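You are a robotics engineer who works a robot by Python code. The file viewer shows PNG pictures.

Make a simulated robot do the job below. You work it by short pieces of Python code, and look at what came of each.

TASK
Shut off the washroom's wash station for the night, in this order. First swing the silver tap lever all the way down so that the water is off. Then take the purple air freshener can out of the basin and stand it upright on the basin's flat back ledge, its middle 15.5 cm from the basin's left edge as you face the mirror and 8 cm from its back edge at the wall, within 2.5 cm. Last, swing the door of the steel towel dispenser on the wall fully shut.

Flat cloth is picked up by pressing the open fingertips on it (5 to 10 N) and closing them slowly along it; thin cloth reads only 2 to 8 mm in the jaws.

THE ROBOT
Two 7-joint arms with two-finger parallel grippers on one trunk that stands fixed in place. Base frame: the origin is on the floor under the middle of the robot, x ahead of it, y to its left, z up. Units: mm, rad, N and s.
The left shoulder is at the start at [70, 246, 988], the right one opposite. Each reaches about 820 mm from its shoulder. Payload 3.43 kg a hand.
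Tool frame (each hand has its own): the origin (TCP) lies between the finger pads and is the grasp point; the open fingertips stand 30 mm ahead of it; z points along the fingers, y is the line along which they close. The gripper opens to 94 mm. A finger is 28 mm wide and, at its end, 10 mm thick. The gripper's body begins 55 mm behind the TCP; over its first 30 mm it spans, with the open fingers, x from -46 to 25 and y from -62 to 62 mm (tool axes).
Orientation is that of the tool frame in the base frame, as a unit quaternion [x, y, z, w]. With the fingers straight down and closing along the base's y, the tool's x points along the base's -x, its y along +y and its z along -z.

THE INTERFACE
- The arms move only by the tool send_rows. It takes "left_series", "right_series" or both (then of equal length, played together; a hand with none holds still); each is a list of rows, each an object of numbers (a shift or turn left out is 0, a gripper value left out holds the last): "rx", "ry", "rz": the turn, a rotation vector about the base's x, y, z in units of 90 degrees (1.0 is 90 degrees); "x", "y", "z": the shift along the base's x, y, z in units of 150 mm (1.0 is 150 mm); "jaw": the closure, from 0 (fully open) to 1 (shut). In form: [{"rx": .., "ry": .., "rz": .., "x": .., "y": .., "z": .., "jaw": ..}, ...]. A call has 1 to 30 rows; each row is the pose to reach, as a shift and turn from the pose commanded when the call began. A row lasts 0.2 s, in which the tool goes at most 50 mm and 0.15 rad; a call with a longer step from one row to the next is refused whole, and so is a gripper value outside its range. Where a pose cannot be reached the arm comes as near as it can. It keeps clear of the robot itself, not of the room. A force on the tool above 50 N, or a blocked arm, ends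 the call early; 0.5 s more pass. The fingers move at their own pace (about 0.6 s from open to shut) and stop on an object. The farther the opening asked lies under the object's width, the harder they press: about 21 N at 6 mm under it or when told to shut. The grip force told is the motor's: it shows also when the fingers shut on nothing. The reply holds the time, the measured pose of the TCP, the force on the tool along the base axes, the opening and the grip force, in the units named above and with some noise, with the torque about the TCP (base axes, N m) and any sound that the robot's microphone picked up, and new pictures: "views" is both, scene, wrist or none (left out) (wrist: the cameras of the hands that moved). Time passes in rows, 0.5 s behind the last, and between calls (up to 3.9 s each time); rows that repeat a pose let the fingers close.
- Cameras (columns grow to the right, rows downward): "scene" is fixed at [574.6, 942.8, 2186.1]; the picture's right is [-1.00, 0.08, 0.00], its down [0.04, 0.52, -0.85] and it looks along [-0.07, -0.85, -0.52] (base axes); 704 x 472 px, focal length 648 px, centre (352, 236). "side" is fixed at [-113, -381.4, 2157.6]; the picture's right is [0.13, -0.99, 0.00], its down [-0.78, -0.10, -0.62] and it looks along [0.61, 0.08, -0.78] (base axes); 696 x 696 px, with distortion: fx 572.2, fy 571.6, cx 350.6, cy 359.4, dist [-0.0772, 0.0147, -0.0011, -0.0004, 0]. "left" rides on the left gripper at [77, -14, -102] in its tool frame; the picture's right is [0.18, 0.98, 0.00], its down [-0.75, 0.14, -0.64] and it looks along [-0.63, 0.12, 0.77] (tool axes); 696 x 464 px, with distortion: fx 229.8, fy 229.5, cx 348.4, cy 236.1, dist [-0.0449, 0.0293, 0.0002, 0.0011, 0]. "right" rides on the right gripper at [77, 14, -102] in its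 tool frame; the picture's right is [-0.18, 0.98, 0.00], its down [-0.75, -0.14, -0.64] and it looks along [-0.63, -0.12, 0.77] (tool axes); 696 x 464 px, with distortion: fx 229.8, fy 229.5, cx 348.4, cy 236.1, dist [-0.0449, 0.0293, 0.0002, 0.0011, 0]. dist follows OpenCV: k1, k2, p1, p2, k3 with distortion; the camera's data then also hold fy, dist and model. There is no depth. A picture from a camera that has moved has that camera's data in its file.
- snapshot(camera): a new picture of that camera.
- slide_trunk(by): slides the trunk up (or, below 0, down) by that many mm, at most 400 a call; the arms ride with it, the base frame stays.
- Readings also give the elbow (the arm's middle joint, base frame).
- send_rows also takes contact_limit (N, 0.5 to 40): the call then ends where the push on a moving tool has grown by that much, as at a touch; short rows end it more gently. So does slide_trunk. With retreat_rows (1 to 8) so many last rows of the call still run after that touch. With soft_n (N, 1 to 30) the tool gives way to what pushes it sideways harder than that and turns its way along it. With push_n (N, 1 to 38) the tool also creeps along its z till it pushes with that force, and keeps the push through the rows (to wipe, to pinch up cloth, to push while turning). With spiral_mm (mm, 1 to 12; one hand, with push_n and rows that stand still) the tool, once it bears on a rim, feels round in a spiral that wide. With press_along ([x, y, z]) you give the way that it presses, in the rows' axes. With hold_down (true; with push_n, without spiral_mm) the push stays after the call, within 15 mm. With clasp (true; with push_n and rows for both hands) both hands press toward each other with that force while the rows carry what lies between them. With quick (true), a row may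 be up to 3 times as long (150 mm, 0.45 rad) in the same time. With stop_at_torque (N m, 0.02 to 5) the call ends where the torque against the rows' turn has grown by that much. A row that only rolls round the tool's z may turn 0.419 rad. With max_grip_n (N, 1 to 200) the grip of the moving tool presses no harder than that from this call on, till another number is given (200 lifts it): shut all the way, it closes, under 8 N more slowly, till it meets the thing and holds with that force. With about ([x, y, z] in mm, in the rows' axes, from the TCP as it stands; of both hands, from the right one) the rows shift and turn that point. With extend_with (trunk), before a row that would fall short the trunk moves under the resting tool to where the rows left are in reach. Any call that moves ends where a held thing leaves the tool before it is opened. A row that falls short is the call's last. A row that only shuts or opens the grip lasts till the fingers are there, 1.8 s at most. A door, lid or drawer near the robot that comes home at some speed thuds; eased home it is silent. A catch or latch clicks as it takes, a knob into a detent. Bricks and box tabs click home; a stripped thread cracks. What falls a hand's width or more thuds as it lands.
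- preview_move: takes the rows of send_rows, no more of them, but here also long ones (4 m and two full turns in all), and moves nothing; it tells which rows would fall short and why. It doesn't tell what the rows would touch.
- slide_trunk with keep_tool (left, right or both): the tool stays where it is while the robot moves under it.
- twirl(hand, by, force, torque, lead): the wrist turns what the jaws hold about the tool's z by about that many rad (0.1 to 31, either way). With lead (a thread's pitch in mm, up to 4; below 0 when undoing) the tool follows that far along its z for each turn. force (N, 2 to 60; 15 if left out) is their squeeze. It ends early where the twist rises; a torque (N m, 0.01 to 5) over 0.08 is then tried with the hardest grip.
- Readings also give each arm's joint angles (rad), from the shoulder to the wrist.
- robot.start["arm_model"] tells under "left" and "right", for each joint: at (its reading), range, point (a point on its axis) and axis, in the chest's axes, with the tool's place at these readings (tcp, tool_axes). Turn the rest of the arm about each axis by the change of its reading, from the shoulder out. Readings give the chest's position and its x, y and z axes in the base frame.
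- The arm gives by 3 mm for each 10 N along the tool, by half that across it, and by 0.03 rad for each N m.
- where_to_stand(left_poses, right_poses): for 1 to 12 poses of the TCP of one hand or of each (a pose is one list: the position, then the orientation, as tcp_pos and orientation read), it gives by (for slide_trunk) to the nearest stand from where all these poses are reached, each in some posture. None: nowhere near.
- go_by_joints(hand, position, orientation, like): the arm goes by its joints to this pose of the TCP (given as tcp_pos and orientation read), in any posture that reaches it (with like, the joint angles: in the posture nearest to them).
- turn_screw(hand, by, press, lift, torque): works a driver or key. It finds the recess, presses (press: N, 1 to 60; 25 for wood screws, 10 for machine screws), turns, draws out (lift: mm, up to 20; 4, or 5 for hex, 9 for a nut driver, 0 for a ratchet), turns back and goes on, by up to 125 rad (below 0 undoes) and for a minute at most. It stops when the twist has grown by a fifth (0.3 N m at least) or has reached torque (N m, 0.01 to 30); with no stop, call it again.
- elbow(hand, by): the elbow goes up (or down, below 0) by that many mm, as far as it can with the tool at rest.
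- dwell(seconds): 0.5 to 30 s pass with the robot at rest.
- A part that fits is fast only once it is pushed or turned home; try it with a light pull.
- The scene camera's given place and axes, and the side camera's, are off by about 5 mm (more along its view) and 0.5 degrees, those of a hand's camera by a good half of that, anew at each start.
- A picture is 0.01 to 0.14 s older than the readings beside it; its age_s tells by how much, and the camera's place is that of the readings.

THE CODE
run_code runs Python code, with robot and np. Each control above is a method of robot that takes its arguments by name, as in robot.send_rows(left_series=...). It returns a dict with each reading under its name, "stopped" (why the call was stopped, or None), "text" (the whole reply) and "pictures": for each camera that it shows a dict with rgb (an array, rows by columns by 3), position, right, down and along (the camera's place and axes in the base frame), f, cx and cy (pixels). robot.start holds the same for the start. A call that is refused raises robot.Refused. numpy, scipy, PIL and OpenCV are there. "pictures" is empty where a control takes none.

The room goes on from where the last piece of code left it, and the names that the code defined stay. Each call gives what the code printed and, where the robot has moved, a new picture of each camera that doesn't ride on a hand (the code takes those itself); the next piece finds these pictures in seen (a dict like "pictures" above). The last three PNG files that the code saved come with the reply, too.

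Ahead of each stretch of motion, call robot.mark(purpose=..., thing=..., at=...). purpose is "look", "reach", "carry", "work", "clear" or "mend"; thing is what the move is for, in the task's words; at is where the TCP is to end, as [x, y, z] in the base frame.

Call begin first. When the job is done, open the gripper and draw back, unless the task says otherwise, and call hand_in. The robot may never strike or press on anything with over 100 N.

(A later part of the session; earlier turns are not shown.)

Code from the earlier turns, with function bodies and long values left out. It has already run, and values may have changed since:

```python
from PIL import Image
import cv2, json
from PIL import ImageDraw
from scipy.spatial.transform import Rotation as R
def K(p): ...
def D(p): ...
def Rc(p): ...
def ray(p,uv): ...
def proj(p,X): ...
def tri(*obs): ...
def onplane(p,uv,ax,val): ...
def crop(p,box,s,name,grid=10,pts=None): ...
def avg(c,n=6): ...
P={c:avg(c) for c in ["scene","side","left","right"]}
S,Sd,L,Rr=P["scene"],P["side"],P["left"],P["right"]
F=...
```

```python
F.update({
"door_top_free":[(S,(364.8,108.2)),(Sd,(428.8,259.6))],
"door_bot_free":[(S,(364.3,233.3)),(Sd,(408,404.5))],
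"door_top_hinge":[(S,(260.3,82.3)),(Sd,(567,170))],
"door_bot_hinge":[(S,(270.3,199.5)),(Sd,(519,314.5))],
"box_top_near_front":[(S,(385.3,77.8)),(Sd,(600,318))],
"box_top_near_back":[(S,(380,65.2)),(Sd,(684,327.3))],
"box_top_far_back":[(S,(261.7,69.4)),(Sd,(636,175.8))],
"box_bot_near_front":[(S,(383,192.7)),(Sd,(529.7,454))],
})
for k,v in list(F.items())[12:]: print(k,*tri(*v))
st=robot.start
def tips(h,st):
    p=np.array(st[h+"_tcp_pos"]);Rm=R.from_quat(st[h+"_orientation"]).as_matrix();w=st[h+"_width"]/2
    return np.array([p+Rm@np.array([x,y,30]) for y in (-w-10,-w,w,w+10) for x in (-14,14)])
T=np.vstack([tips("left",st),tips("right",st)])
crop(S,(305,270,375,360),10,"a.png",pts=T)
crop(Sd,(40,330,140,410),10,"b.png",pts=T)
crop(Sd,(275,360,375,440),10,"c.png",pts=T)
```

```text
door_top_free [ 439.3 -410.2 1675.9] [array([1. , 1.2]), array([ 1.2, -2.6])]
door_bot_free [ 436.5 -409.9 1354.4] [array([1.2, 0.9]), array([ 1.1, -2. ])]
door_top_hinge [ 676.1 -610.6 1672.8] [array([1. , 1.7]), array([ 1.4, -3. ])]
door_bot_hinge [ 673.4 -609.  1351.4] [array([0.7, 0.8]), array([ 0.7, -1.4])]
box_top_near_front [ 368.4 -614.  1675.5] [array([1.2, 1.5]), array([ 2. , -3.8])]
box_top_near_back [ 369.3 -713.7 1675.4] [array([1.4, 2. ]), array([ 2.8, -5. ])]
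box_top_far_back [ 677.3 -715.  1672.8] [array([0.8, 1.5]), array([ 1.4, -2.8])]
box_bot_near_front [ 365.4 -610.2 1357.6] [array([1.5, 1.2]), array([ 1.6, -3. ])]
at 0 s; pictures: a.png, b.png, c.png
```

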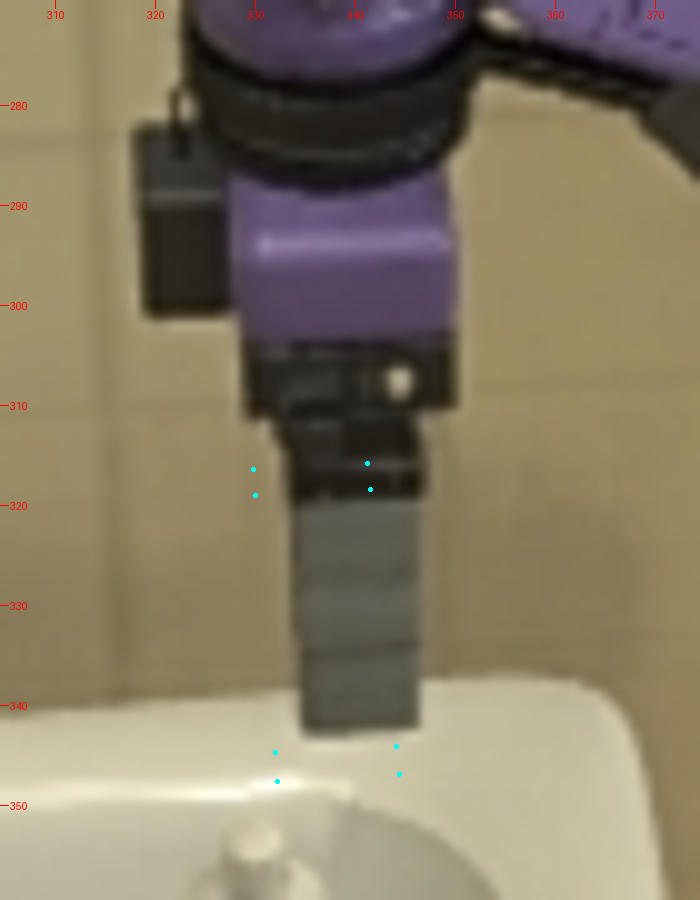

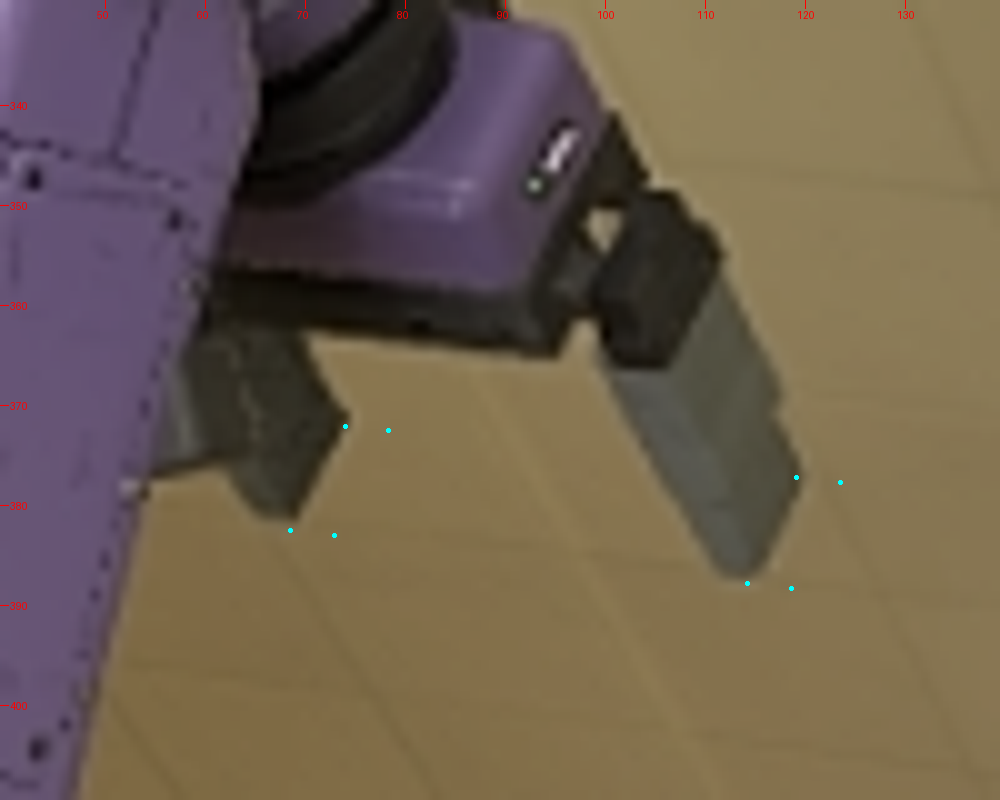

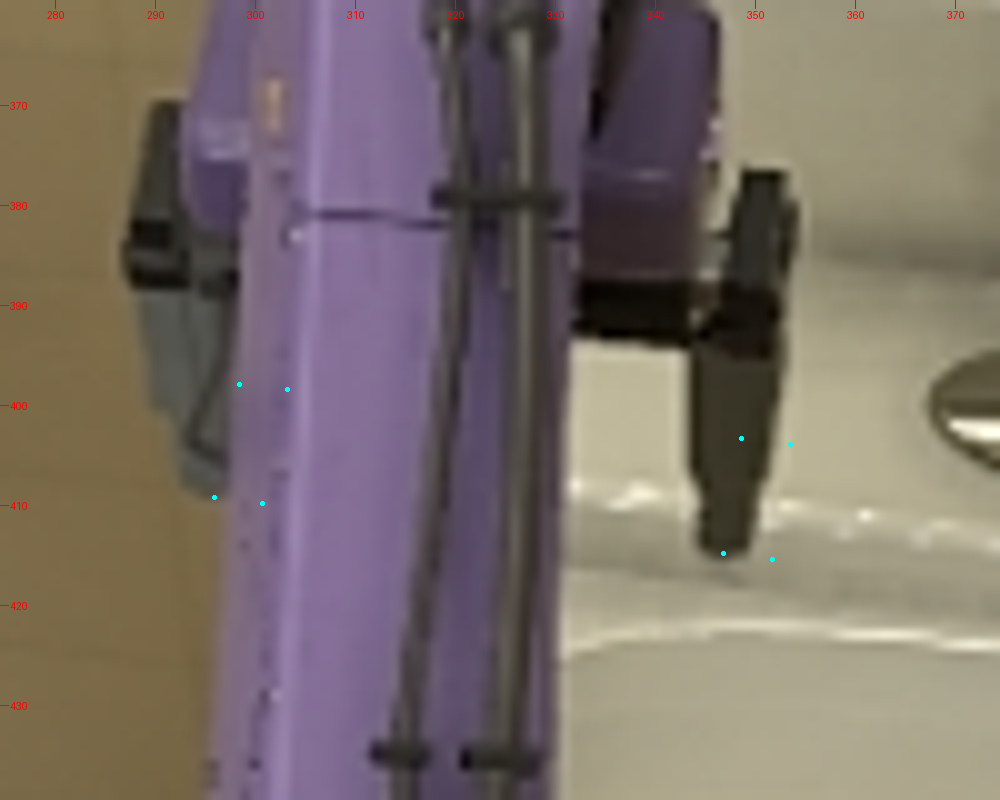

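```python
from scipy.optimize import least_squares
def adj(p,v):
    q=dict(p); q["position"]=np.array(p["position"])+v[:3]
    M=R.from_rotvec(v[3:]).as_matrix()
    for k in ["right","down","along"]: q[k]=M@np.array(p[k])
    return q
cams={"scene":S,"side":Sd,"left":L,"right":Rr}
name={id(v):k for k,v in cams.items()}
def tp(h,x,y,z=30):
    return np.array(st[h+"_tcp_pos"])+R.from_quat(st[h+"_orientation"]).apply([x,y,z])
known=[("scene",tp("right",-14,56.5),(334.6,343.2)),("scene",tp("right",14,56.5),(346.4,342.5)),
("side",tp("right",14,-52),(346.9,415.2)),("side",tp("left",14,-52),(113.0,387.2)),("side",tp("left",14,52),(67.3,381.5))]
keys=list(F); X0=np.array([tri(*F[k])[0] for k in keys])
cn=list(cams)
sig={"scene":[5,5,5]+[.008]*3,"side":[5,5,5]+[.008]*3,"left":[3,3,3]+[.005]*3,"right":[3,3,3]+[.005]*3}
def res(v):
    C={n:adj(cams[n],v[6*i:6*i+6]) for i,n in enumerate(cn)}
    X=dict(zip(keys,v[24:].reshape(-1,3))); r=[]
    for i,n in enumerate(cn): r+=list(v[6*i:6*i+6]/sig[n])
    for k in keys:
        for p,uv in F[k]: r+=list((proj(C[name[id(p)]],X[k])[0]-uv)/0.6)
    for n,Xk,uv in known: r+=list((proj(C[n],Xk)[0]-uv)/0.8)
    for a,b in [("door_top_free","door_bot_free"),("door_top_hinge","door_bot_hinge"),("box_top_near_front","box_bot_near_front")]:
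        r+=list((X[a]-X[b])[:2]/1.0)
    for a in ["door_top_free","door_top_hinge","box_top_near_back","box_top_far_back"]:
        r.append((X[a]-X["box_top_near_front"])[2]/1.5)
    return np.array(r)
sol=least_squares(res,np.r_[np.zeros(24),X0.ravel()],x_scale=np.r_[np.tile([1,1,1,.001,.001,.001],4),np.ones(X0.size)],loss="soft_l1")
print(sol.cost, sol.x[:24].reshape(4,6).round(4))
CV={n:sol.x[6*i:6*i+6] for i,n in enumerate(cn)}
C={n:adj(cams[n],CV[n]) for n in cn}
X=dict(zip(keys,sol.x[24:].reshape(-1,3)))
for k in keys: print(k,X[k].round(1),[(proj(C[name[id(p)]],X[k])[0]-uv).round(1).tolist() for p,uv in F[k]])
```

```text
15.819295695176873 [[ 3.4386e+00  1.7139e+00  8.5680e-01  5.2000e-03 -8.6000e-03 -6.0000e-03]
 [ 8.4400e-02 -9.5420e-01 -4.2667e+00 -5.4000e-03 -3.3000e-03  2.3000e-03]
 [-1.2933e+00  2.5370e-01 -1.5969e+00  1.2000e-03  4.6000e-03 -1.8000e-03]
 [ 1.5456e+00  1.6815e+00 -1.0135e+00  1.3000e-03  1.0000e-04  3.6000e-03]]
drain [ 582.6 -385.2  729.4] [[0.2, 0.1], [-0.2, 0.3], [-0.2, 0.3], [-0.0, 0.1]]
cantop [ 534.  -462.6  908.1] [[0.3, 0.7], [-0.1, -0.2], [-0.3, 0.2]]
spout [ 644.1 -394.6  901.2] [[0.2, -0.1], [0.1, 0.7], [0.3, 0.5]]
levertip [ 703.4 -404.6  998.2] [[-0.4, -1.0], [0.2, -0.5]]
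plateL [ 769.4 -319.8  864.1] [[-0.3, 0.0], [0.1, -0.2], [0.3, 0.1], [-0.1, -1.0]]
gussetL_foot_out [ 694.7 -161.3  827.8] [[-0.3, 0.0], [0.1, -0.2], [-0.1, -0.1]]
gussetL_top_out [ 817.1 -163.1  962.4] [[0.0, 0.3], [0.0, 0.6], [-0.1, -0.3]]
gussetL_top_in [ 815.3 -176.3  961.2] [[0.3, -0.7], [-0.1, -0.1], [0.4, 0.2]]
gussetR_foot_in [ 695.3 -594.9  827.4] [[0.1, 0.2], [0.2, -1.5], [-0.1, -0.5]]
gussetR_top_in [ 812.4 -594.3  964.6] [[-0.0, -0.0], [-0.0, 0.0]]
soaptop [ 742.1 -535.7 1030.8] [[0.1, 0.1], [0.1, -0.1]]
ledge_backL [ 790.9 -185.1  891.8] [[-0.1, -0.5], [-0.1, 0.5]]
door_top_free [ 440.9 -411.7 1669.1] [[-0.2, -0.1], [0.2, 0.2]]
door_bot_free [ 440.8 -412.2 1343.9] [[0.1, 0.1], [-0.2, -0.1]]
door_top_hinge [ 676.9 -611.6 1668.3] [[0.0, 0.3], [0.2, -0.3]]
door_bot_hinge [ 677.1 -611.8 1345.3] [[-0.1, -0.7], [-0.4, 0.4]]
box_top_near_front [ 369.2 -615.5 1668.8] [[-0.1, -0.2], [-0.3, 0.1]]
box_top_near_back [ 369.3 -715.1 1668.5] [[0.3, 0.2], [0.1, -0.2]]
box_top_far_back [ 677.5 -715.7 1669. ] [[-0.2, -0.2], [-0.1, 0.2]]
box_bot_near_front [ 369.2 -615.  1345.6] [[-0.0, 0.1], [0.3, 0.0]]
at 0 s; pictures: none, as the robot has not moved
```

```python
S2,Sd2,L2,R2=C["scene"],C["side"],C["left"],C["right"]
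print("left edge silhouette (right cam)")
for z in (825,815,800,780):
    print(z,[onplane(R2,uv,2,z) for uv in [(401.3,60),(401,120),(400.5,180)]])
print("right edge (side cam)")
for z in (825,815,800):
    print(z,[onplane(Sd2,uv,2,z) for uv in [(475.3,440),(477,480),(478.3,520)]],[onplane(R2,uv,2,z) for uv in [(177,150),(205,190)]])
print("front edge")
for z in (825,815,800):
    print(z,[onplane(R2,uv,2,z) for uv in [(200,55),(300,30.5)]])
print("left cam rim back corner", [onplane(L2,(179.7,195),0,x) for x in (830,840)])
# lines along y: intersect planes from two cameras
def line_y(obsA,obsB):
    A=[];b=[]
    for p,uvs in (obsA,obsB):
        for uv in uvs:
            o,d=ray(p,uv); n=np.array([d[2],-d[0]]);n/=np.linalg.norm(n);A.append(n);b.append(n@o[[0,2]])
    s=np.linalg.lstsq(np.array(A),np.array(b),rcond=None)[0]
    return s.round(1),(np.array(A)@s-b).round(1)
print("ledge back",line_y((S2,[(228.5,425),(232,400),(237.5,345)]),(R2,[(320,238),(390,229)])))
print("ledge back",line_y((S2,[(228.5,425),(232,400),(237.5,345)]),(L2,[(70,197.5),(125,205)])))
print("ledge front",line_y((S2,[(260.5,440),(262,410),(263.5,365)]),(R2,[(330,209.5),(388,199.7)])))
print("splash top back",line_y((S2,[(210,420),(222.5,310)]),(L2,[(10,249),(110,255)])))
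print("plateR",onplane(Sd2,(422.2,405.7),2,864))
print("tap head",tri((S2,(245.5,367)),(Sd2,(396.7,387)),(R2,(303,246))))
print(proj(Sd2,[[703,-395,995],[703,-404,998],[703,-385,998]]),proj(R2,[[703,-395,995],[703,-404,998],[703,-385,998]]),proj(S2,[[703,-395,995],[703,-404,998],[703,-385,998]]))
def cyl(c,r,zs,n=16): return np.array([[c[0]+r*np.cos(a),c[1]+r*np.sin(a),z] for z in zs for a in np.linspace(0,2*np.pi,n,endpoint=False)])
pts=np.vstack([cyl((534,-462),21,[735,850,885]),cyl((534,-462),9,[908],8)])
crop(S2,(305,340,355,415),12,"a.png",pts=pts)
crop(Sd2,(385,460,440,525),12,"b.png",pts=pts)
crop(R2,(210,95,285,165),12,"c.png",pts=pts)
```

```text
left edge silhouette (right cam)
825 [array([ 475.4, -141.9,  825. ]), array([ 572.2, -146. ,  825. ]), array([ 703.4, -152.2,  825. ])]
815 [array([ 476.1, -140.1,  815. ]), array([ 574.8, -144.3,  815. ]), array([ 708.7, -150.6,  815. ])]
800 [array([ 477.1, -137.5,  800. ]), array([ 578.8, -141.7,  800. ]), array([ 716.6, -148.2,  800. ])]
780 [array([ 478.5, -133.9,  780. ]), array([ 584.1, -138.3,  780. ]), array([ 727.2, -145. ,  780. ])]
right edge (side cam)
825 [array([ 704.7, -619.8,  825. ]), array([ 586. , -624.3,  825. ]), array([ 477.4, -627.6,  825. ])] [array([ 543. , -624.1,  825. ]), array([ 642.4, -619.6,  825. ])]
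815 [array([ 710.8, -621.6,  815. ]), array([ 591.3, -626.1,  815. ]), array([ 481.9, -629.5,  815. ])] [array([ 545.1, -632. ,  815. ]), array([ 646.4, -627.4,  815. ])]
800 [array([ 720. , -624.2,  800. ]), array([ 599.2, -628.8,  800. ]), array([ 488.5, -632.2,  800. ])] [array([ 548.1, -643.9,  800. ]), array([ 652.5, -639.2,  800. ])]
front edge
825 [array([ 407.1, -479.7,  825. ]), array([ 407.6, -302.3,  825. ])]
815 [array([ 406.4, -484.7,  815. ]), array([ 406.9, -303.7,  815. ])]
800 [array([ 405.3, -492.3,  800. ]), array([ 405.8, -305.9,  800. ])]
left cam rim back corner [array([ 830. , -169. ,  767.5]), array([ 840. , -179.3,  753.3])]
ledge back (array([812.2, 864.2]), array([ 1.8, -0.8, -1. , -1.3,  1.3]))
ledge back (array([811.8, 866.3]), array([ 1.8, -0.8, -1. ,  0.2, -0.2]))
ledge front (array([728.6, 863.5]), array([-0.3, -0.6,  0.9,  0.8, -0.8]))
splash top back (array([ 838. , 1000.3]), array([-3. ,  3.1,  3. , -3.1]))
plateR [ 770.  -469.2  864. ]
tap head (array([ 768.1, -394.2,  940.1]), [array([0.6, 1. ]), array([-0.1, -0.1]), array([-0.9,  1.2])])
[[396.24449671 395.15745893]
 [399.97194659 394.86147721]
 [392.28303327 394.01590175]] [[286.81685353 242.06351302]
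 [281.97770114 243.76592209]
 [291.54974262 242.39530195]] [[268.36202929 351.24785966]
 [268.36315214 348.1713886 ]
 [268.18108177 352.92267485]]
at 0 s; pictures: a.png, b.png, c.png
```

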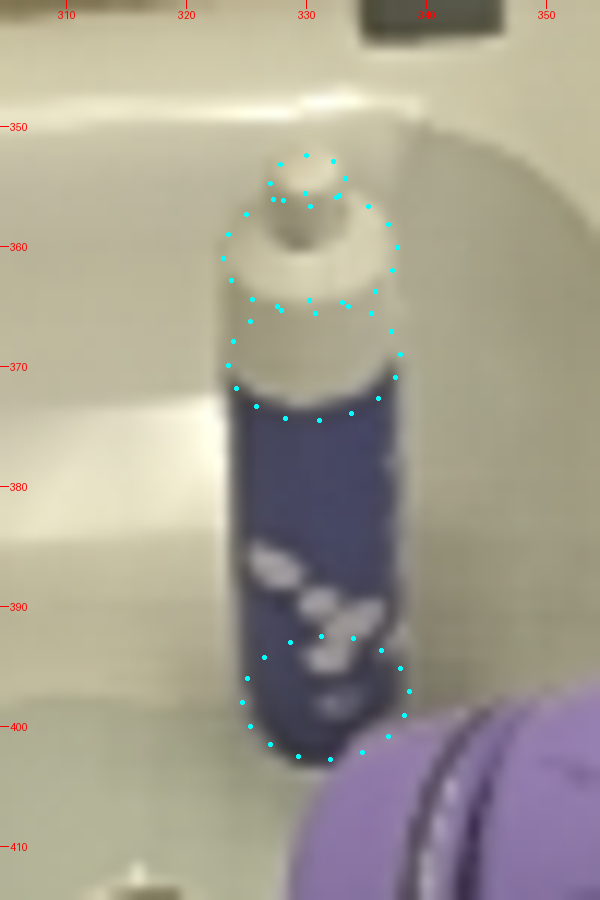

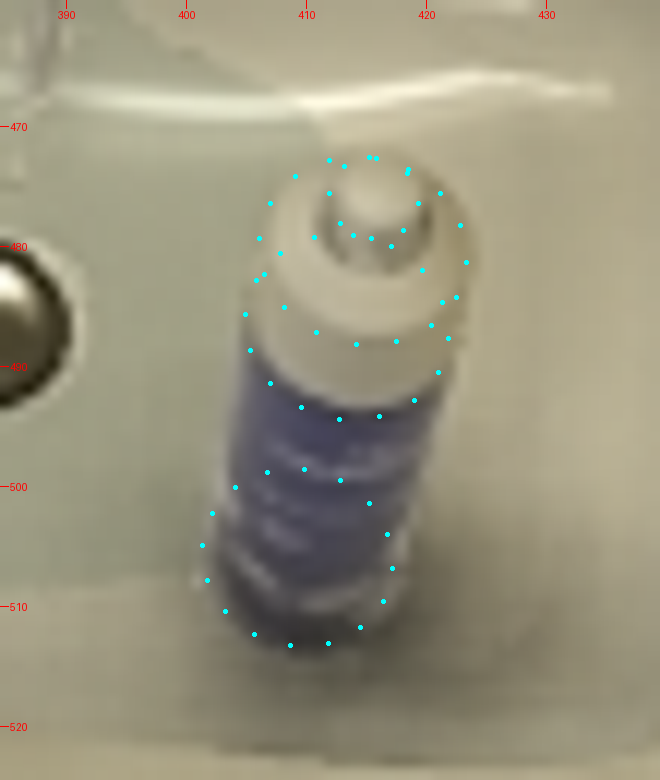

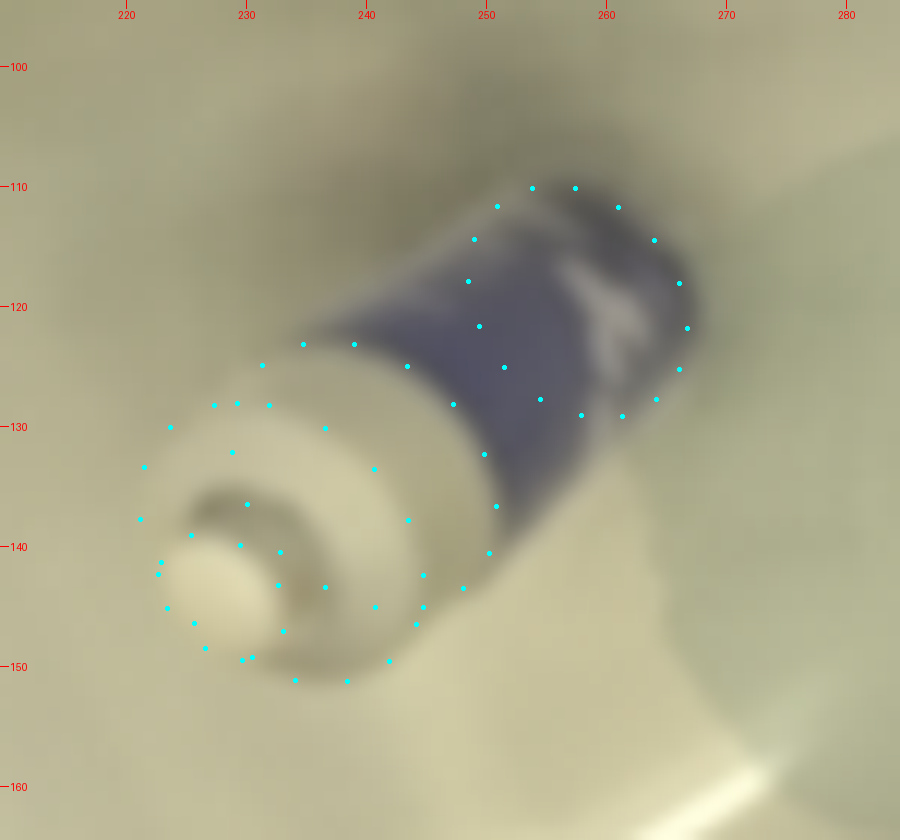

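```python
print("wall/floor", [onplane(L2,uv,2,0) for uv in [(250,124),(450,162.5)]],[onplane(R2,uv,2,0) for uv in [(410,131.5),(600,93)]])
print("lever profile",[onplane(S2,uv,1,-394.5) for uv in [(246,364),(250,361),(258,355.5),(268,349),(245,376),(287,368.5),(255,377)]])
print("knob",ray(S2,(350.5,173.8)))
AM=robot.start["arm_model"]["right"]
def fk(q,chest=np.array([0,0,988.2])):
    Rm=np.eye(3);t=np.zeros(3);pts=[]
    for i in range(7):
        p=np.array(AM["point"][i]);a=np.array(AM["axis"][i]);a=a/np.linalg.norm(a)
        pts.append(Rm@p+t+chest)
        Ri=R.from_rotvec(a*(q[i]-AM["at"][i])).as_matrix()
        t=t+Rm@(p-Ri@p);Rm=Rm@Ri
    return Rm@np.array(AM["tcp"])+t+chest, Rm@np.array(AM["tool_axes"]).T, np.array(pts)
DOWN=R.from_quat([0,1,0,0])
def ori(pitch,yaw=0): return R.from_euler("z",yaw,degrees=True)*R.from_euler("y",-pitch,degrees=True)*DOWN
print(ori(40).as_matrix().round(2))
cur={"p":np.array(st["right_tcp_pos"]),"R":R.from_quat(st["right_orientation"])}
def rows_of(poses,base=None):
    base=base or cur; out=[]
    for p,Q,j in poses:
        d=(np.array(p)-base["p"])/150; rv=(Q*base["R"].inv()).as_rotvec()/(np.pi/2)
        r=dict(x=d[0],y=d[1],z=d[2],rx=rv[0],ry=rv[1],rz=rv[2]); 
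        if j is not None: r["jaw"]=j
        out.append({k:float(v) for k,v in r.items()})
    return out
for pit in (30,35,40):
    poses=[((712,-395,1055),ori(pit),1),((695,-395,975),ori(pit),1),((560,-440,1010),ori(pit),0),((495,-462,920),ori(pit),0),((534,-462,860),ori(pit),0),((540,-400,1020),ori(pit),1),((762,-291,1020),ori(pit),1),((762,-291,992),ori(pit),1)]
    r=robot.preview_move(right_series=rows_of(poses)); print(pit,r["text"])
```

```text
wall/floor [array([ 843.8, -228.6,    0. ]), array([849.6, 924. ,   0. ])] [array([857. ,  40.9,   0. ]), array([850.1, 958. ,   0. ])]
lever profile [array([ 766.9, -394.5,  954.6]), array([ 755.2, -394.5,  964.5]), array([ 732. , -394.5,  982.6]), array([ 703.4, -394.5, 1003.5]), array([ 773.8, -394.5,  910.5]), array([ 656.8, -394.5,  928.4]), array([ 746.8, -394.5,  904.3])]
knob (array([ 578.03864005,  944.51392314, 2186.95682763]), array([-0.06865251, -0.89253753, -0.44571694]))
[[-0.77  0.    0.64]
 [ 0.    1.    0.  ]
 [-0.64  0.   -0.77]]
30 right hand would fall short: row 5, 6, 7, 8 (row 5: joint 1, 7 at its end (1 is at the shoulder); short by 42.0 mm and 0.0 rad; another posture of the arm reaches the last pose; with extend_with the robot looks for a place from which the rows are in reach)
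35 right hand would fall short: row 3, 4, 5, 6 (row 3: joint 1, 7 at its end (1 is at the shoulder); short by 23.0 mm and 0.0 rad; another posture of the arm reaches the last pose; with extend_with the robot looks for a place from which the rows are in reach)
40 right hand would fall short: row 3, 4, 5, 6, 7 (row 3: joint 1, 5 at its end (1 is at the shoulder); short by 25.0 mm and 0.0 rad; another posture of the arm reaches the last pose; with extend_with the robot looks for a place from which the rows are in reach)
at 0 s; pictures: scene, side
```

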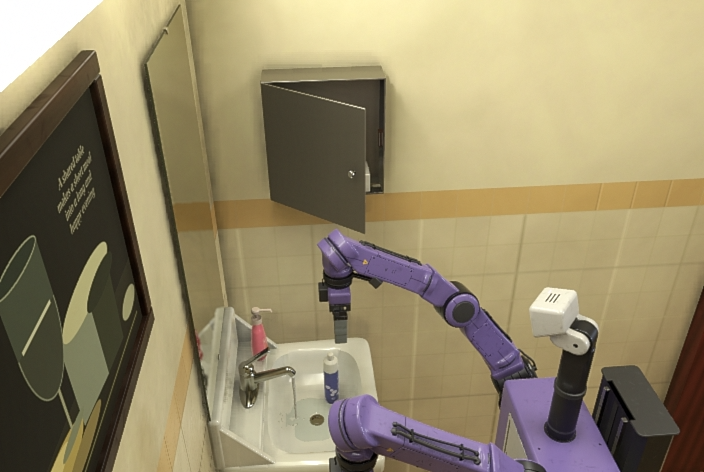

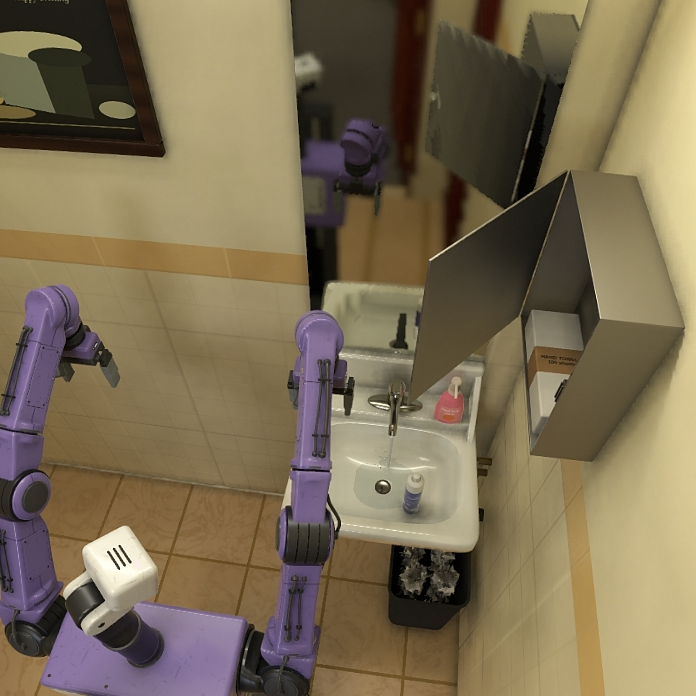

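```python
RG=np.array(AM["range"])
def ik(p,Q,q0,cz=988.2,w=3.0):
    ch=np.array([0,0,cz])
    def f(q):
        t,M,_=fk(q,ch)
        return np.r_[t-p,300*(R.from_matrix(M)*Q.inv()).as_rotvec(),w*(q-q0)]
    s=least_squares(f,np.clip(q0,RG[:,0]+1e-4,RG[:,1]-1e-4),bounds=(RG[:,0],RG[:,1]))
    return s.x,np.linalg.norm(s.fun[:6])
from scipy.spatial.transform import Slerp
def follow(poses,q0,cz,n=6,show=True):
    q=np.array(q0);t,M,_=fk(q,np.array([0,0,cz]));p0,Q0=t,R.from_matrix(M)
    for p,Q,*_ in poses:
        p=np.array(p,float);sl=Slerp([0,1],R.concatenate([Q0,Q]));em=0
        for s in np.linspace(0,1,n+1)[1:]:
            q,e=ik(p0+(p-p0)*s,sl(s),q,cz);em=max(em,e)
        pts=fk(q,np.array([0,0,cz]))[2]
        if show: print("  ",p.round(0),q.round(2),round(em,1),"el",pts[3].round(0),"wr",pts[5].round(0))
        p0,Q0=p,Q
    return q
for cz in (988,1088,1188):
  for pit in (25,40):
    print(cz,pit)
    poses=[((712,-395,1055),ori(pit),1),((695,-395,975),ori(pit),1),((560,-440,1010),ori(pit),0),((534,-462,860),ori(pit),0),((540,-400,1020),ori(pit),1),((762,-291,1020),ori(pit),1),((762,-291,992),ori(pit),1)]
    follow(poses,AM["at"],cz)
```

```text
988 25
   [ 712. -395. 1055.] [2.07 0.31 0.65 0.21 1.92 1.76 2.42] 1.4 el [ 329. -317. 1101.] wr [ 630. -395. 1227.]
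   [ 695. -395.  975.] [2.25 0.59 0.65 0.91 1.89 1.34 2.83] 0.1 el [ 280. -392. 1128.] wr [ 615. -395. 1147.]
   [ 560. -440. 1010.] [2.84 0.96 0.4  1.52 1.66 1.42 2.94] 0.0 el [ 148. -477. 1148.] wr [ 480. -440. 1182.]
   [ 534. -462.  860.] [ 2.88  0.77 -0.16  1.77  2.14  0.72  3.  ] 0.2 el [ 152. -450. 1179.] wr [ 454. -462. 1032.]
   [ 540. -400. 1020.] [ 2.97  0.2  -0.27  1.64  2.86  1.01  2.54] 3.3 el [ 147. -312. 1261.] wr [ 463. -400. 1192.]
   [ 762. -291. 1020.] [ 1.99  0.06 -0.12  0.19  2.79  1.6   2.59] 16.7 el [ 345. -266. 1080.] wr [ 663. -290. 1185.]
   [ 762. -291.  992.] [ 1.95  0.06 -0.12  0.19  2.81  1.56  2.6 ] 15.5 el [ 349. -267. 1068.] wr [ 671. -290. 1161.]
988 40
   [ 712. -395. 1055.] [2.36 0.63 0.71 0.96 1.86 1.16 2.94] 0.1 el [ 259. -402. 1145.] wr [ 590. -395. 1201.]
   [ 695. -395.  975.] [2.51 0.54 0.24 1.25 2.32 0.74 3.  ] 0.1 el [ 242. -389. 1175.] wr [ 573. -395. 1121.]
   [ 560. -440. 1010.] [ 2.97  0.39 -0.26  1.66  2.86  0.66  2.6 ] 18.8 el [ 144. -363. 1244.] wr [ 458. -441. 1155.]
   [ 534. -462.  860.] [ 2.92  0.6  -0.36  1.93  2.86  0.19  2.63] 16.8 el [ 148. -419. 1209.] wr [ 412. -462. 1006.]
   [ 540. -400. 1020.] [ 2.97  0.3  -0.21  1.7   2.86  0.68  2.69] 41.9 el [ 146. -338. 1254.] wr [ 463. -401. 1164.]
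   [ 762. -291. 1020.] [2.3  0.09 0.03 0.79 2.85 0.94 2.83] 10.6 el [ 305. -273. 1158.] wr [ 640. -291. 1166.]
   [ 762. -291.  992.] [2.3  0.1  0.04 0.87 2.86 0.85 2.86] 0.0 el [ 305. -275. 1157.] wr [ 640. -291. 1138.]
1088 25
   [ 712. -395. 1055.] [2.16 0.55 0.68 0.8  1.91 1.33 2.8 ] 0.1 el [ 297. -381. 1211.] wr [ 632. -395. 1227.]
   [ 695. -395.  975.] [2.14 0.67 0.65 1.07 1.87 1.09 2.99] 0.0 el [ 283. -411. 1197.] wr [ 615. -395. 1147.]
   [ 560. -440. 1010.] [ 2.85  0.74 -0.01  1.67  2.11  0.89  3.  ] 0.1 el [ 160. -441. 1285.] wr [ 480. -440. 1182.]
   [ 534. -462.  860.] [ 2.6   0.7  -0.19  1.76  2.37  0.38  3.  ] 0.0 el [ 207. -438. 1259.] wr [ 454. -462. 1032.]
   [ 540. -400. 1020.] [ 2.92  0.51 -0.12  1.82  2.41  0.75  2.97] 0.0 el [ 153. -390. 1328.] wr [ 460. -400. 1192.]
   [ 762. -291. 1020.] [1.97 0.13 0.23 0.44 2.52 1.3  2.76] 0.2 el [ 347. -277. 1173.] wr [ 681. -291. 1192.]
   [ 762. -291.  992.] [1.97 0.14 0.24 0.52 2.53 1.2  2.8 ] 0.0 el [ 346. -281. 1173.] wr [ 682. -291. 1164.]
1088 40
   [ 712. -395. 1055.] [2.41 0.54 0.29 1.18 2.31 0.73 3.  ] 0.2 el [ 259. -388. 1258.] wr [ 590. -395. 1201.]
   [ 695. -395.  975.] [2.39 0.48 0.11 1.35 2.57 0.43 3.  ] 0.0 el [ 267. -377. 1258.] wr [ 573. -395. 1121.]
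   [ 560. -440. 1010.] [ 2.95  0.59 -0.24  1.86  2.52  0.35  2.95] 0.0 el [ 144. -412. 1315.] wr [ 438. -440. 1156.]
   [ 534. -462.  860.] [ 2.65  0.72 -0.29  1.9   2.54 -0.07  3.  ] 0.0 el [ 195. -444. 1261.] wr [ 412. -462. 1006.]
   [ 540. -400. 1020.] [ 2.97  0.39 -0.26  1.98  2.86  0.27  2.82] 7.2 el [ 144. -364. 1344.] wr [ 425. -398. 1163.]
   [ 762. -291. 1020.] [2.24 0.13 0.07 1.   2.86 0.64 2.95] 0.0 el [ 313. -282. 1243.] wr [ 640. -291. 1166.]
   [ 762. -291.  992.] [2.21 0.14 0.07 1.02 2.86 0.57 2.97] 0.0 el [ 319. -283. 1235.] wr [ 640. -291. 1138.]
1188 25
   [ 712. -395. 1055.] [2.04 0.62 0.69 0.95 1.9  1.08 2.95] 0.1 el [ 300. -399. 1279.] wr [ 632. -395. 1227.]
   [ 695. -395.  975.] [2.05 0.55 0.39 1.08 2.23 0.77 3.  ] 0.1 el [ 306. -389. 1280.] wr [ 615. -395. 1147.]
   [ 560. -440. 1010.] [ 2.64  0.63 -0.12  1.72  2.38  0.51  3.  ] 0.1 el [ 207. -420. 1377.] wr [ 480. -440. 1182.]
   [ 534. -462.  860.] [ 2.26  0.72 -0.09  1.65  2.49  0.15  3.  ] 0.0 el [ 256. -438. 1303.] wr [ 454. -462. 1032.]
   [ 540. -400. 1020.] [ 2.71  0.47 -0.17  1.87  2.57  0.41  3.  ] 0.0 el [ 203. -382. 1408.] wr [ 460. -400. 1192.]
   [ 762. -291. 1020.] [1.9  0.13 0.17 0.61 2.67 1.01 2.85] 0.1 el [ 352. -280. 1253.] wr [ 682. -291. 1192.]
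   [ 762. -291.  992.] [1.85 0.13 0.17 0.6  2.68 0.96 2.87] 0.0 el [ 354. -280. 1239.] wr [ 682. -291. 1164.]
1188 40
   [ 712. -395. 1055.] [2.29 0.49 0.16 1.25 2.55 0.44 3.  ] 0.2 el [ 283. -377. 1336.] wr [ 590. -395. 1201.]
   [ 695. -395.  975.] [2.18 0.48 0.11 1.33 2.69 0.21 3.  ] 0.0 el [ 298. -376. 1313.] wr [ 573. -395. 1121.]
   [ 560. -440. 1010.] [ 2.7   0.62 -0.24  1.88  2.65  0.05  2.96] 0.0 el [ 195. -419. 1386.] wr [ 438. -440. 1156.]
   [ 534. -462.  860.] [ 2.28  0.81 -0.13  1.76  2.63 -0.26  2.96] 0.0 el [ 239. -459. 1293.] wr [ 412. -462. 1006.]
   [ 540. -400. 1020.] [ 2.76  0.48 -0.25  2.03  2.76 -0.04  3.  ] 0.0 el [ 191. -386. 1413.] wr [ 418. -400. 1166.]
   [ 762. -291. 1020.] [2.08 0.16 0.1  1.01 2.86 0.44 3.  ] 8.7 el [ 335. -290. 1301.] wr [ 642. -295. 1167.]
   [ 762. -291.  992.] [2.01 0.17 0.12 0.99 2.86 0.4  3.  ] 7.0 el [ 341. -292. 1284.] wr [ 643. -296. 1139.]
at 0 s; pictures: none, as the robot has not moved
```

```python
def back(p,Q,d): return np.array(p,float)-d*Q.as_matrix()[:,2]
for pit in (27,30):
  for y1 in (-20,0,20,40):
    Qc=ori(pit,y1);G=np.array((534.5,-462.3,860))
    poses=[((712,-395,1045),ori(pit),1),((695,-395,975),ori(pit),1),((670,-400,1000),ori(pit),0),(back(G,Qc,85),Qc,0),(G,Qc,0),((560,-340,1000),ori(pit,y1),1),((762,-291,1015),ori(pit,y1/2),1),((762,-291,992),ori(pit,y1/2),1)]
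    r=robot.preview_move(right_series=rows_of(poses)); print(pit,y1,r["text"])
    follow(poses[3:],follow(poses[:3],AM["at"],988.2,show=False),988.2)
```

```text
27 -20 right hand would fall short: row 4, 5, 6, 7, 8 (row 4: joint 1, 5 at its end (1 is at the shoulder); short by 13.0 mm and 0.017 rad; the last pose is in reach with the trunk moved by 50.0 mm; with extend_with the robot looks for a place from which the rows are in reach)
   [ 498. -449.  936.] [ 2.97  0.19 -0.4   1.92  2.86  0.61  2.98] 4.4 el [ 146. -311. 1262.] wr [ 422. -419. 1104.]
   [ 534. -462.  860.] [ 2.75  0.32 -0.36  1.81  2.86  0.46  3.  ] 9.2 el [ 199. -347. 1229.] wr [ 454. -441. 1032.]
   [ 560. -340. 1000.] [ 2.9   0.02 -0.2   1.66  2.86  0.95  3.  ] 24.8 el [ 167. -258. 1262.] wr [ 486. -326. 1181.]
   [ 762. -291. 1015.] [ 1.99  0.03 -0.16  0.2   2.77  1.55  2.8 ] 19.5 el [ 346. -260. 1078.] wr [ 666. -275. 1180.]
   [ 762. -291.  992.] [ 1.95  0.03 -0.16  0.19  2.78  1.53  2.81] 9.2 el [ 349. -260. 1068.] wr [ 672. -276. 1160.]
27 0 right hand would fall short: row 7, 8 (row 7: the arm is stretched; short by 12.0 mm and 0.0 rad; the last pose is in reach with the trunk moved by 50.0 mm; with extend_with the robot looks for a place from which the rows are in reach)
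   [ 496. -462.  936.] [2.81 1.56 0.65 1.87 1.01 1.72 2.93] 0.6 el [  99. -536. 1001.] wr [ 410. -462. 1105.]
   [ 534. -462.  860.] [0.98 1.46 2.31 1.79 0.96 1.53 3.  ] 2.1 el [ 125. -532.  976.] wr [ 449. -463. 1030.]
   [ 560. -340. 1000.] [1.48 1.07 2.21 1.72 0.58 2.16 2.94] 0.0 el [ 231. -489.  991.] wr [ 474. -340. 1169.]
   [ 762. -291. 1015.] [1.83 0.16 2.12 0.2  0.49 1.73 2.62] 9.8 el [ 346. -267. 1077.] wr [ 665. -290. 1180.]
   [ 762. -291.  992.] [1.79 0.16 2.13 0.19 0.5  1.7  2.63] 8.8 el [ 349. -267. 1068.] wr [ 671. -291. 1160.]
27 20 right hand would fall short: row 7, 8 (row 7: the arm is stretched; short by 15.0 mm and 0.017 rad; the last pose is in reach with the trunk moved by 50.0 mm; with extend_with the robot looks for a place from which the rows are in reach)
   [ 498. -475.  936.] [2.97 1.55 0.49 1.74 1.2  1.69 2.47] 0.1 el [  99. -536. 1003.] wr [ 417. -505. 1105.]
   [ 534. -462.  860.] [2.7  1.4  0.44 1.7  1.44 1.28 2.62] 0.0 el [ 120. -530. 1032.] wr [ 453. -492. 1029.]
   [ 560. -340. 1000.] [2.68 1.01 0.67 1.67 1.64 1.39 2.83] 0.0 el [ 165. -482. 1129.] wr [ 479. -369. 1169.]
   [ 762. -291. 1015.] [1.95 0.17 0.86 0.19 1.88 1.6  2.47] 11.9 el [ 346. -274. 1077.] wr [ 664. -305. 1179.]
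   [ 762. -291.  992.] [1.92 0.17 0.84 0.19 1.91 1.57 2.47] 10.9 el [ 349. -274. 1068.] wr [ 670. -305. 1159.]
27 40 right hand would fall short: row 7, 8 (row 7: the arm is stretched; short by 22.0 mm and 0.035 rad; the last pose is in reach with the trunk moved by 50.0 mm; with extend_with the robot looks for a place from which the rows are in reach)
   [ 505. -487.  936.] [2.96 1.39 0.35 1.55 1.55 1.62 2.  ] 0.0 el [ 109. -529. 1045.] wr [ 439. -542. 1105.]
   [ 534. -462.  860.] [2.66 1.31 0.41 1.57 1.73 1.3  2.1 ] 0.0 el [ 133. -523. 1051.] wr [ 468. -518. 1029.]
   [ 560. -340. 1000.] [2.68 0.98 0.61 1.57 1.87 1.41 2.34] 0.0 el [ 170. -477. 1135.] wr [ 494. -395. 1169.]
   [ 762. -291. 1015.] [1.96 0.19 0.76 0.19 2.05 1.61 2.26] 16.3 el [ 345. -280. 1077.] wr [ 663. -318. 1178.]
   [ 762. -291.  992.] [1.92 0.19 0.75 0.19 2.08 1.58 2.27] 15.3 el [ 348. -280. 1067.] wr [ 669. -319. 1157.]
30 -20 right hand would fall short: row 4, 5, 6, 7 (row 4: joint 1, 5 at its end (1 is at the shoulder); short by 31.0 mm and 0.052 rad; another posture of the arm reaches the last pose; with extend_with the robot looks for a place from which the rows are in reach)
   [ 495. -448.  934.] [ 2.97  0.19 -0.4   1.94  2.86  0.54  3.  ] 12.8 el [ 146. -312. 1261.] wr [ 418. -418. 1096.]
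   [ 534. -462.  860.] [ 2.77  0.34 -0.36  1.84  2.86  0.39  3.  ] 15.5 el [ 192. -353. 1230.] wr [ 446. -443. 1030.]
   [ 560. -340. 1000.] [ 2.92  0.03 -0.2   1.69  2.86  0.9   3.  ] 33.2 el [ 161. -262. 1264.] wr [ 479. -329. 1181.]
   [ 762. -291. 1015.] [ 2.    0.03 -0.16  0.22  2.79  1.49  2.83] 28.2 el [ 345. -259. 1082.] wr [ 666. -274. 1179.]
   [ 762. -291.  992.] [ 2.07  0.02 -0.13  0.43  2.82  1.33  2.88] 0.9 el [ 338. -255. 1101.] wr [ 668. -274. 1157.]
30 0 right hand would fall short: row 5, 6, 7, 8 (row 5: joint 7 at its end (1 is at the shoulder); short by 52.0 mm and 0.0 rad; another posture of the arm reaches the last pose; with extend_with the robot looks for a place from which the rows are in reach)
   [ 492. -462.  934.] [ 2.97  0.39 -0.39  1.82  2.86  0.67  2.52] 28.3 el [ 143. -365. 1244.] wr [ 427. -462. 1094.]
   [ 534. -462.  860.] [ 2.83  0.5  -0.33  1.83  2.86  0.44  2.59] 18.9 el [ 173. -394. 1217.] wr [ 440. -462. 1025.]
   [ 560. -340. 1000.] [ 2.97  0.18 -0.14  1.76  2.86  0.78  2.78] 1.5 el [ 148. -302. 1263.] wr [ 467. -340. 1164.]
   [ 762. -291. 1015.] [ 2.    0.06 -0.06  0.23  2.78  1.48  2.63] 1.7 el [ 344. -267. 1083.] wr [ 665. -291. 1179.]
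   [ 762. -291.  992.] [ 2.08  0.07 -0.04  0.44  2.81  1.32  2.69] 0.6 el [ 336. -266. 1103.] wr [ 667. -291. 1157.]
30 20 right hand would fall short: row 7 (row 7: the arm is stretched; short by 5.0 mm and 0.0 rad; another posture of the arm reaches the last pose; with extend_with the robot looks for a place from which the rows are in reach)
   [ 495. -477.  934.] [2.96 1.65 0.54 1.78 1.13 1.71 2.46] 0.1 el [  93. -536.  977.] wr [ 405. -509. 1098.]
   [ 534. -462.  860.] [2.76 1.46 0.41 1.73 1.42 1.25 2.63] 0.0 el [ 112. -533. 1019.] wr [ 445. -495. 1025.]
   [ 560. -340. 1000.] [2.71 1.05 0.65 1.71 1.64 1.33 2.86] 0.0 el [ 158. -488. 1124.] wr [ 471. -372. 1165.]
   [ 762. -291. 1015.] [1.95 0.18 0.87 0.21 1.9  1.54 2.49] 3.9 el [ 345. -276. 1078.] wr [ 664. -307. 1178.]
   [ 762. -291.  992.] [1.97 0.24 0.87 0.35 1.91 1.45 2.57] 2.9 el [ 342. -294. 1081.] wr [ 668. -307. 1157.]
30 40 right hand would fall short: row 7, 8 (row 7: the arm is stretched; short by 12.0 mm and 0.017 rad; the last pose is in reach with the trunk moved by 50.0 mm; with extend_with the robot looks for a place from which the rows are in reach)
   [ 502. -490.  934.] [2.97 1.48 0.41 1.57 1.48 1.65 1.99] 0.0 el [ 103. -534. 1020.] wr [ 429. -551. 1098.]
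   [ 534. -462.  860.] [2.67 1.36 0.42 1.59 1.72 1.28 2.1 ] 0.0 el [ 126. -527. 1039.] wr [ 462. -523. 1025.]
   [ 560. -340. 1000.] [2.68 1.02 0.62 1.6  1.87 1.37 2.35] 0.0 el [ 164. -485. 1126.] wr [ 487. -401. 1165.]
   [ 762. -291. 1015.] [1.95 0.2  0.79 0.2  2.07 1.57 2.27] 8.8 el [ 345. -282. 1076.] wr [ 663. -322. 1176.]
   [ 762. -291.  992.] [1.92 0.19 0.78 0.19 2.09 1.54 2.27] 7.8 el [ 348. -282. 1066.] wr [ 669. -323. 1155.]
at 0 s; pictures: scene, side
```

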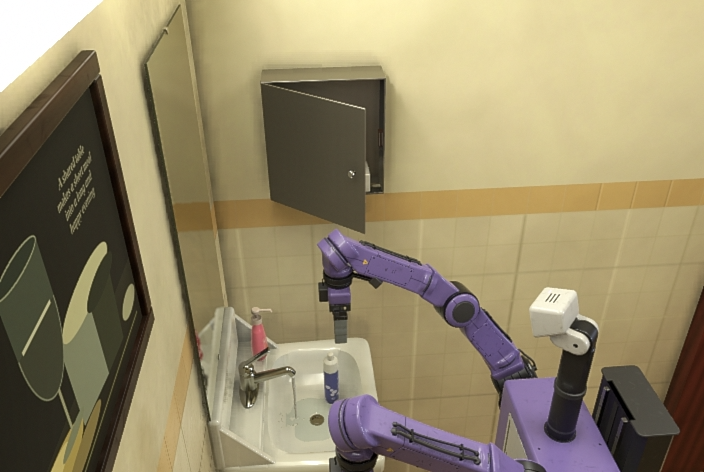

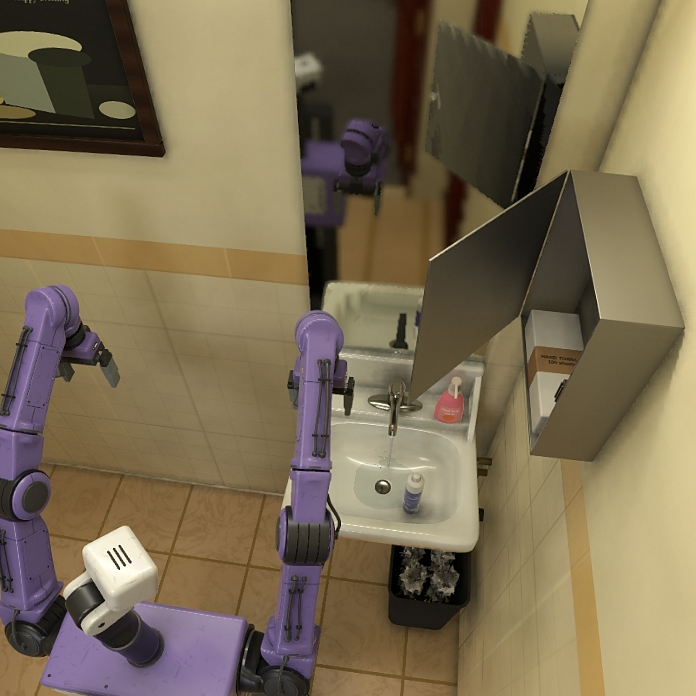

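```python
G=np.array((534.5,-462.3,860))
def seq(pit,y1,y2=0):
    Qc=ori(pit,y1)
    return [((712,-395,1045),ori(30),1),((695,-395,975),ori(30),1),((670,-400,1000),ori(30),0),(back(G,Qc,85),Qc,0),(G,Qc,0),((560,-340,1000),ori(pit,y1),1),((762,-291,1015),ori(pit,y2),1),((762,-291,992),ori(pit,y2),1)]
for pit in (34,38,42):
  for y1 in (10,20,30):
    r=robot.preview_move(right_series=rows_of(seq(pit,y1,5))); print(pit,y1,r["text"])
H=np.array([677.,-612.])
def doorpt(a,r,z,off=0):
    a=np.radians(a);d=np.array([-np.cos(a),np.sin(a)]);n=np.array([np.sin(a),np.cos(a)])
    return np.r_[H+r*d+off*n,z]
def ori3(pitch,yaw,roll): return ori(pitch,yaw)*R.from_euler("z",roll,degrees=True)
for pit in (100,120):
  for roll in (-90,-45,0,45,90):
    Q1=ori3(pit,-85,roll);Q2=ori3(pit,-65,roll)
    ps=seq(36,20,5)+[((690,-291,1090),ori(36,5),0),((560,-300,1280),ori3(80,-45,roll/2),1),(back(doorpt(40,250,1400,30),Q1,30),Q1,1),(back(doorpt(0,250,1400),Q2,30),Q2,1)]
    r=robot.preview_move(right_series=rows_of(ps)); print(pit,roll,r["text"])
```

```text
34 10 every row is in reach
34 20 every row is in reach
34 30 every row is in reach
38 10 every row is in reach
38 20 every row is in reach
38 30 every row is in reach
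42 10 right hand would fall short: row 6, 7, 8 (row 6: joint 1, 7 at its end (1 is at the shoulder); short by 136.0 mm and 0.0 rad; another posture of the arm reaches the last pose; with extend_with the robot looks for a place from which the rows are in reach)
42 20 every row is in reach
42 30 every row is in reach
100 -90 every row is in reach
100 -45 every row is in reach
100 0 every row is in reach
100 45 right hand would fall short: row 11, 12 (row 11: joint 3, 7 at its end (1 is at the shoulder); short by 153.0 mm and 0.838 rad; another posture of the arm reaches the last pose; with extend_with the robot looks for a place from which the rows are in reach)
100 90 right hand would fall short: row 10, 11, 12 (row 10: joint 3, 7 at its end (1 is at the shoulder); short by 160.0 mm and 1.152 rad; another posture of the arm reaches the last pose; with extend_with the robot looks for a place from which the rows are in reach)
120 -90 every row is in reach
120 -45 every row is in reach
120 0 right hand would fall short: row 12 (row 12: joint 3, 7 at its end (1 is at the shoulder); short by 189.0 mm and 0.401 rad; another posture of the arm reaches the last pose; with extend_with the robot looks for a place from which the rows are in reach)
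120 45 right hand would fall short: row 11, 12 (row 11: joint 3, 7 at its end (1 is at the shoulder); short by 153.0 mm and 0.995 rad; another posture of the arm reaches the last pose; with extend_with the robot looks for a place from which the rows are in reach)
120 90 right hand would fall short: row 10, 11, 12 (row 10: joint 3, 7 at its end (1 is at the shoulder); short by 160.0 mm and 1.152 rad; another posture of the arm reaches the last pose; with extend_with the robot looks for a place from which the rows are in reach)
at 0 s; pictures: scene, side
```

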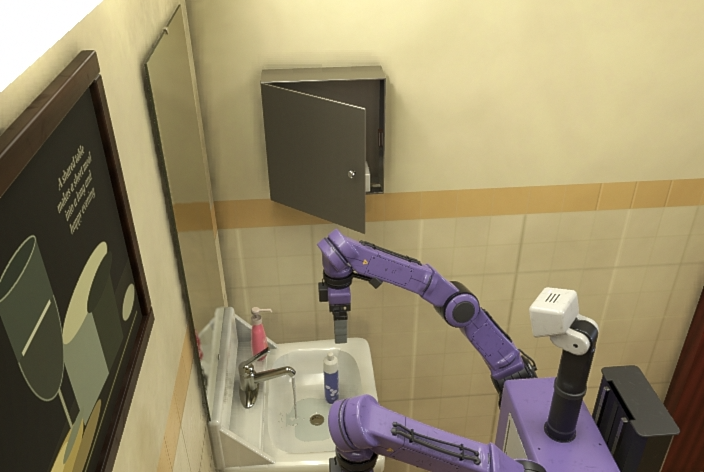

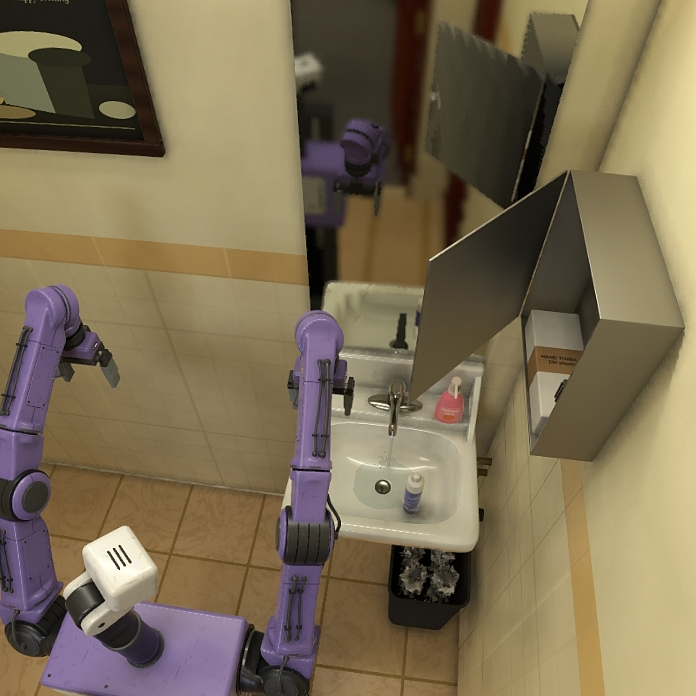

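```python
from scipy.interpolate import CubicSpline, PchipInterpolator
from scipy.spatial.transform import RotationSpline
def path(wps,v=34,w=0.10,jaw=None,nmin=3,base=None,ramp=0.25):
    base=base or cur
    ps=np.array([base["p"]]+[np.array(a[0],float) for a in wps]);Qs=R.concatenate([base["R"]]+[a[1] for a in wps])
    seg=[max(np.linalg.norm(ps[i+1]-ps[i])/v,(Qs[i+1]*Qs[i].inv()).magnitude()/w,1e-3) for i in range(len(wps))]
    t=np.r_[0,np.cumsum(seg)]
    fp=PchipInterpolator(t,ps); fr=Slerp(t,Qs)
    tt=np.linspace(0,t[-1],400); pp=fp(tt); qq=fr(tt)
    ds=np.maximum(np.linalg.norm(np.diff(pp,axis=0),axis=1)/v,(qq[1:]*qq[:-1].inv()).magnitude()/w)
    s=np.r_[0,np.cumsum(ds)]
    n=max(nmin,int(np.ceil(s[-1]/(1-ramp))))
    u=(np.arange(n)+.5)/n; vel=np.minimum(1,np.minimum(u,1-u)/ramp) if ramp>0 else np.ones(n)
    c=np.cumsum(vel)/vel.sum()
    ts=np.clip(np.interp(c*s[-1],s,tt),0,t[-1])
    return [(fp(x),fr(x),(jaw(ci) if callable(jaw) else jaw)) for x,ci in zip(ts,c)]
last={}
def go(poses,**kw):
    global last
    rows=rows_of(poses)
    r=robot.send_rows(right_series=rows,**kw); last=r
    if r["stopped"]: cur["p"]=np.array(r["right_tcp_pos"]);cur["R"]=R.from_quat(r["right_orientation"])
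    else: cur["p"]=np.array(poses[-1][0],float);cur["R"]=poses[-1][1]
    print("stopped:",r["stopped"],"| t",r["clock"],"| aim",np.round(poses[-1][0],1))
    print("\n".join(l for l in r["text"].splitlines() if not l.startswith("left")))
    return r
def pv(poses): 
    t=robot.preview_move(right_series=rows_of(poses))["text"]; print(len(poses),t); return t.startswith("every")
# hand camera correction expressed in the camera's own frame
Rc0=Rc(Rr)
def fixR(p):
    M=Rc(p).T@Rc0
    return adj(p,np.r_[M@CV["right"][:3],M@CV["right"][3:]])
ps=path([((620,-315,1110),ori(17)),((713,-394.5,1052),ori(30))],jaw=lambda c:1.0 if c>0.3 else 0.0)
if pv(ps):
    robot.mark(purpose="reach",thing="silver tap lever",at=[713,-394.5,1052])
    r=go(ps)
    W=fixR(avg("right",3)); s_=adj(avg("scene",3),CV["scene"])
    pts=[[703.4,-394.5,1003],[732,-394.5,982.6],[644,-394.5,901],[534,-462.5,908]]
    crop(W,(170,20,520,300),4,"a.png",pts=pts,grid=20); crop(s_,(220,290,350,420),8,"b.png",pts=pts)
```

```text
12 every row is in reach
stopped: None | t 2.9 | aim [ 713.  -394.5 1052. ]
clock: 2.9
right_tcp_pos: [712.3, -393.1, 1051.1]
right_orientation: [-0.002, 0.966, 0.002, 0.258]
right_ft_force: [0.3, -0.3, 0.2]
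right_ft_torque: [0.02, 0.04, -0.02]
right_width: 0.1
right_grasp_force: 16.3
right_joint angles: [2.225, 0.48, 0.723, 0.628, 1.885, 1.478, 2.681]
right_elbow: [300.0, -361.2, 1132.7]
right joints allow a turn about the tool's z of: [0.349, -5.585]
trunk travel left (down, up): [-568.0, 272.0]
chest position: [-0.4, -0.2, 988.2]
chest axes: [[1.0, 0.0, -0.0003], [0.0, 1.0, 0.0001], [0.0003, -0.0001, 1.0]]
at 3 s; pictures: scene, side, a.png, b.png
```

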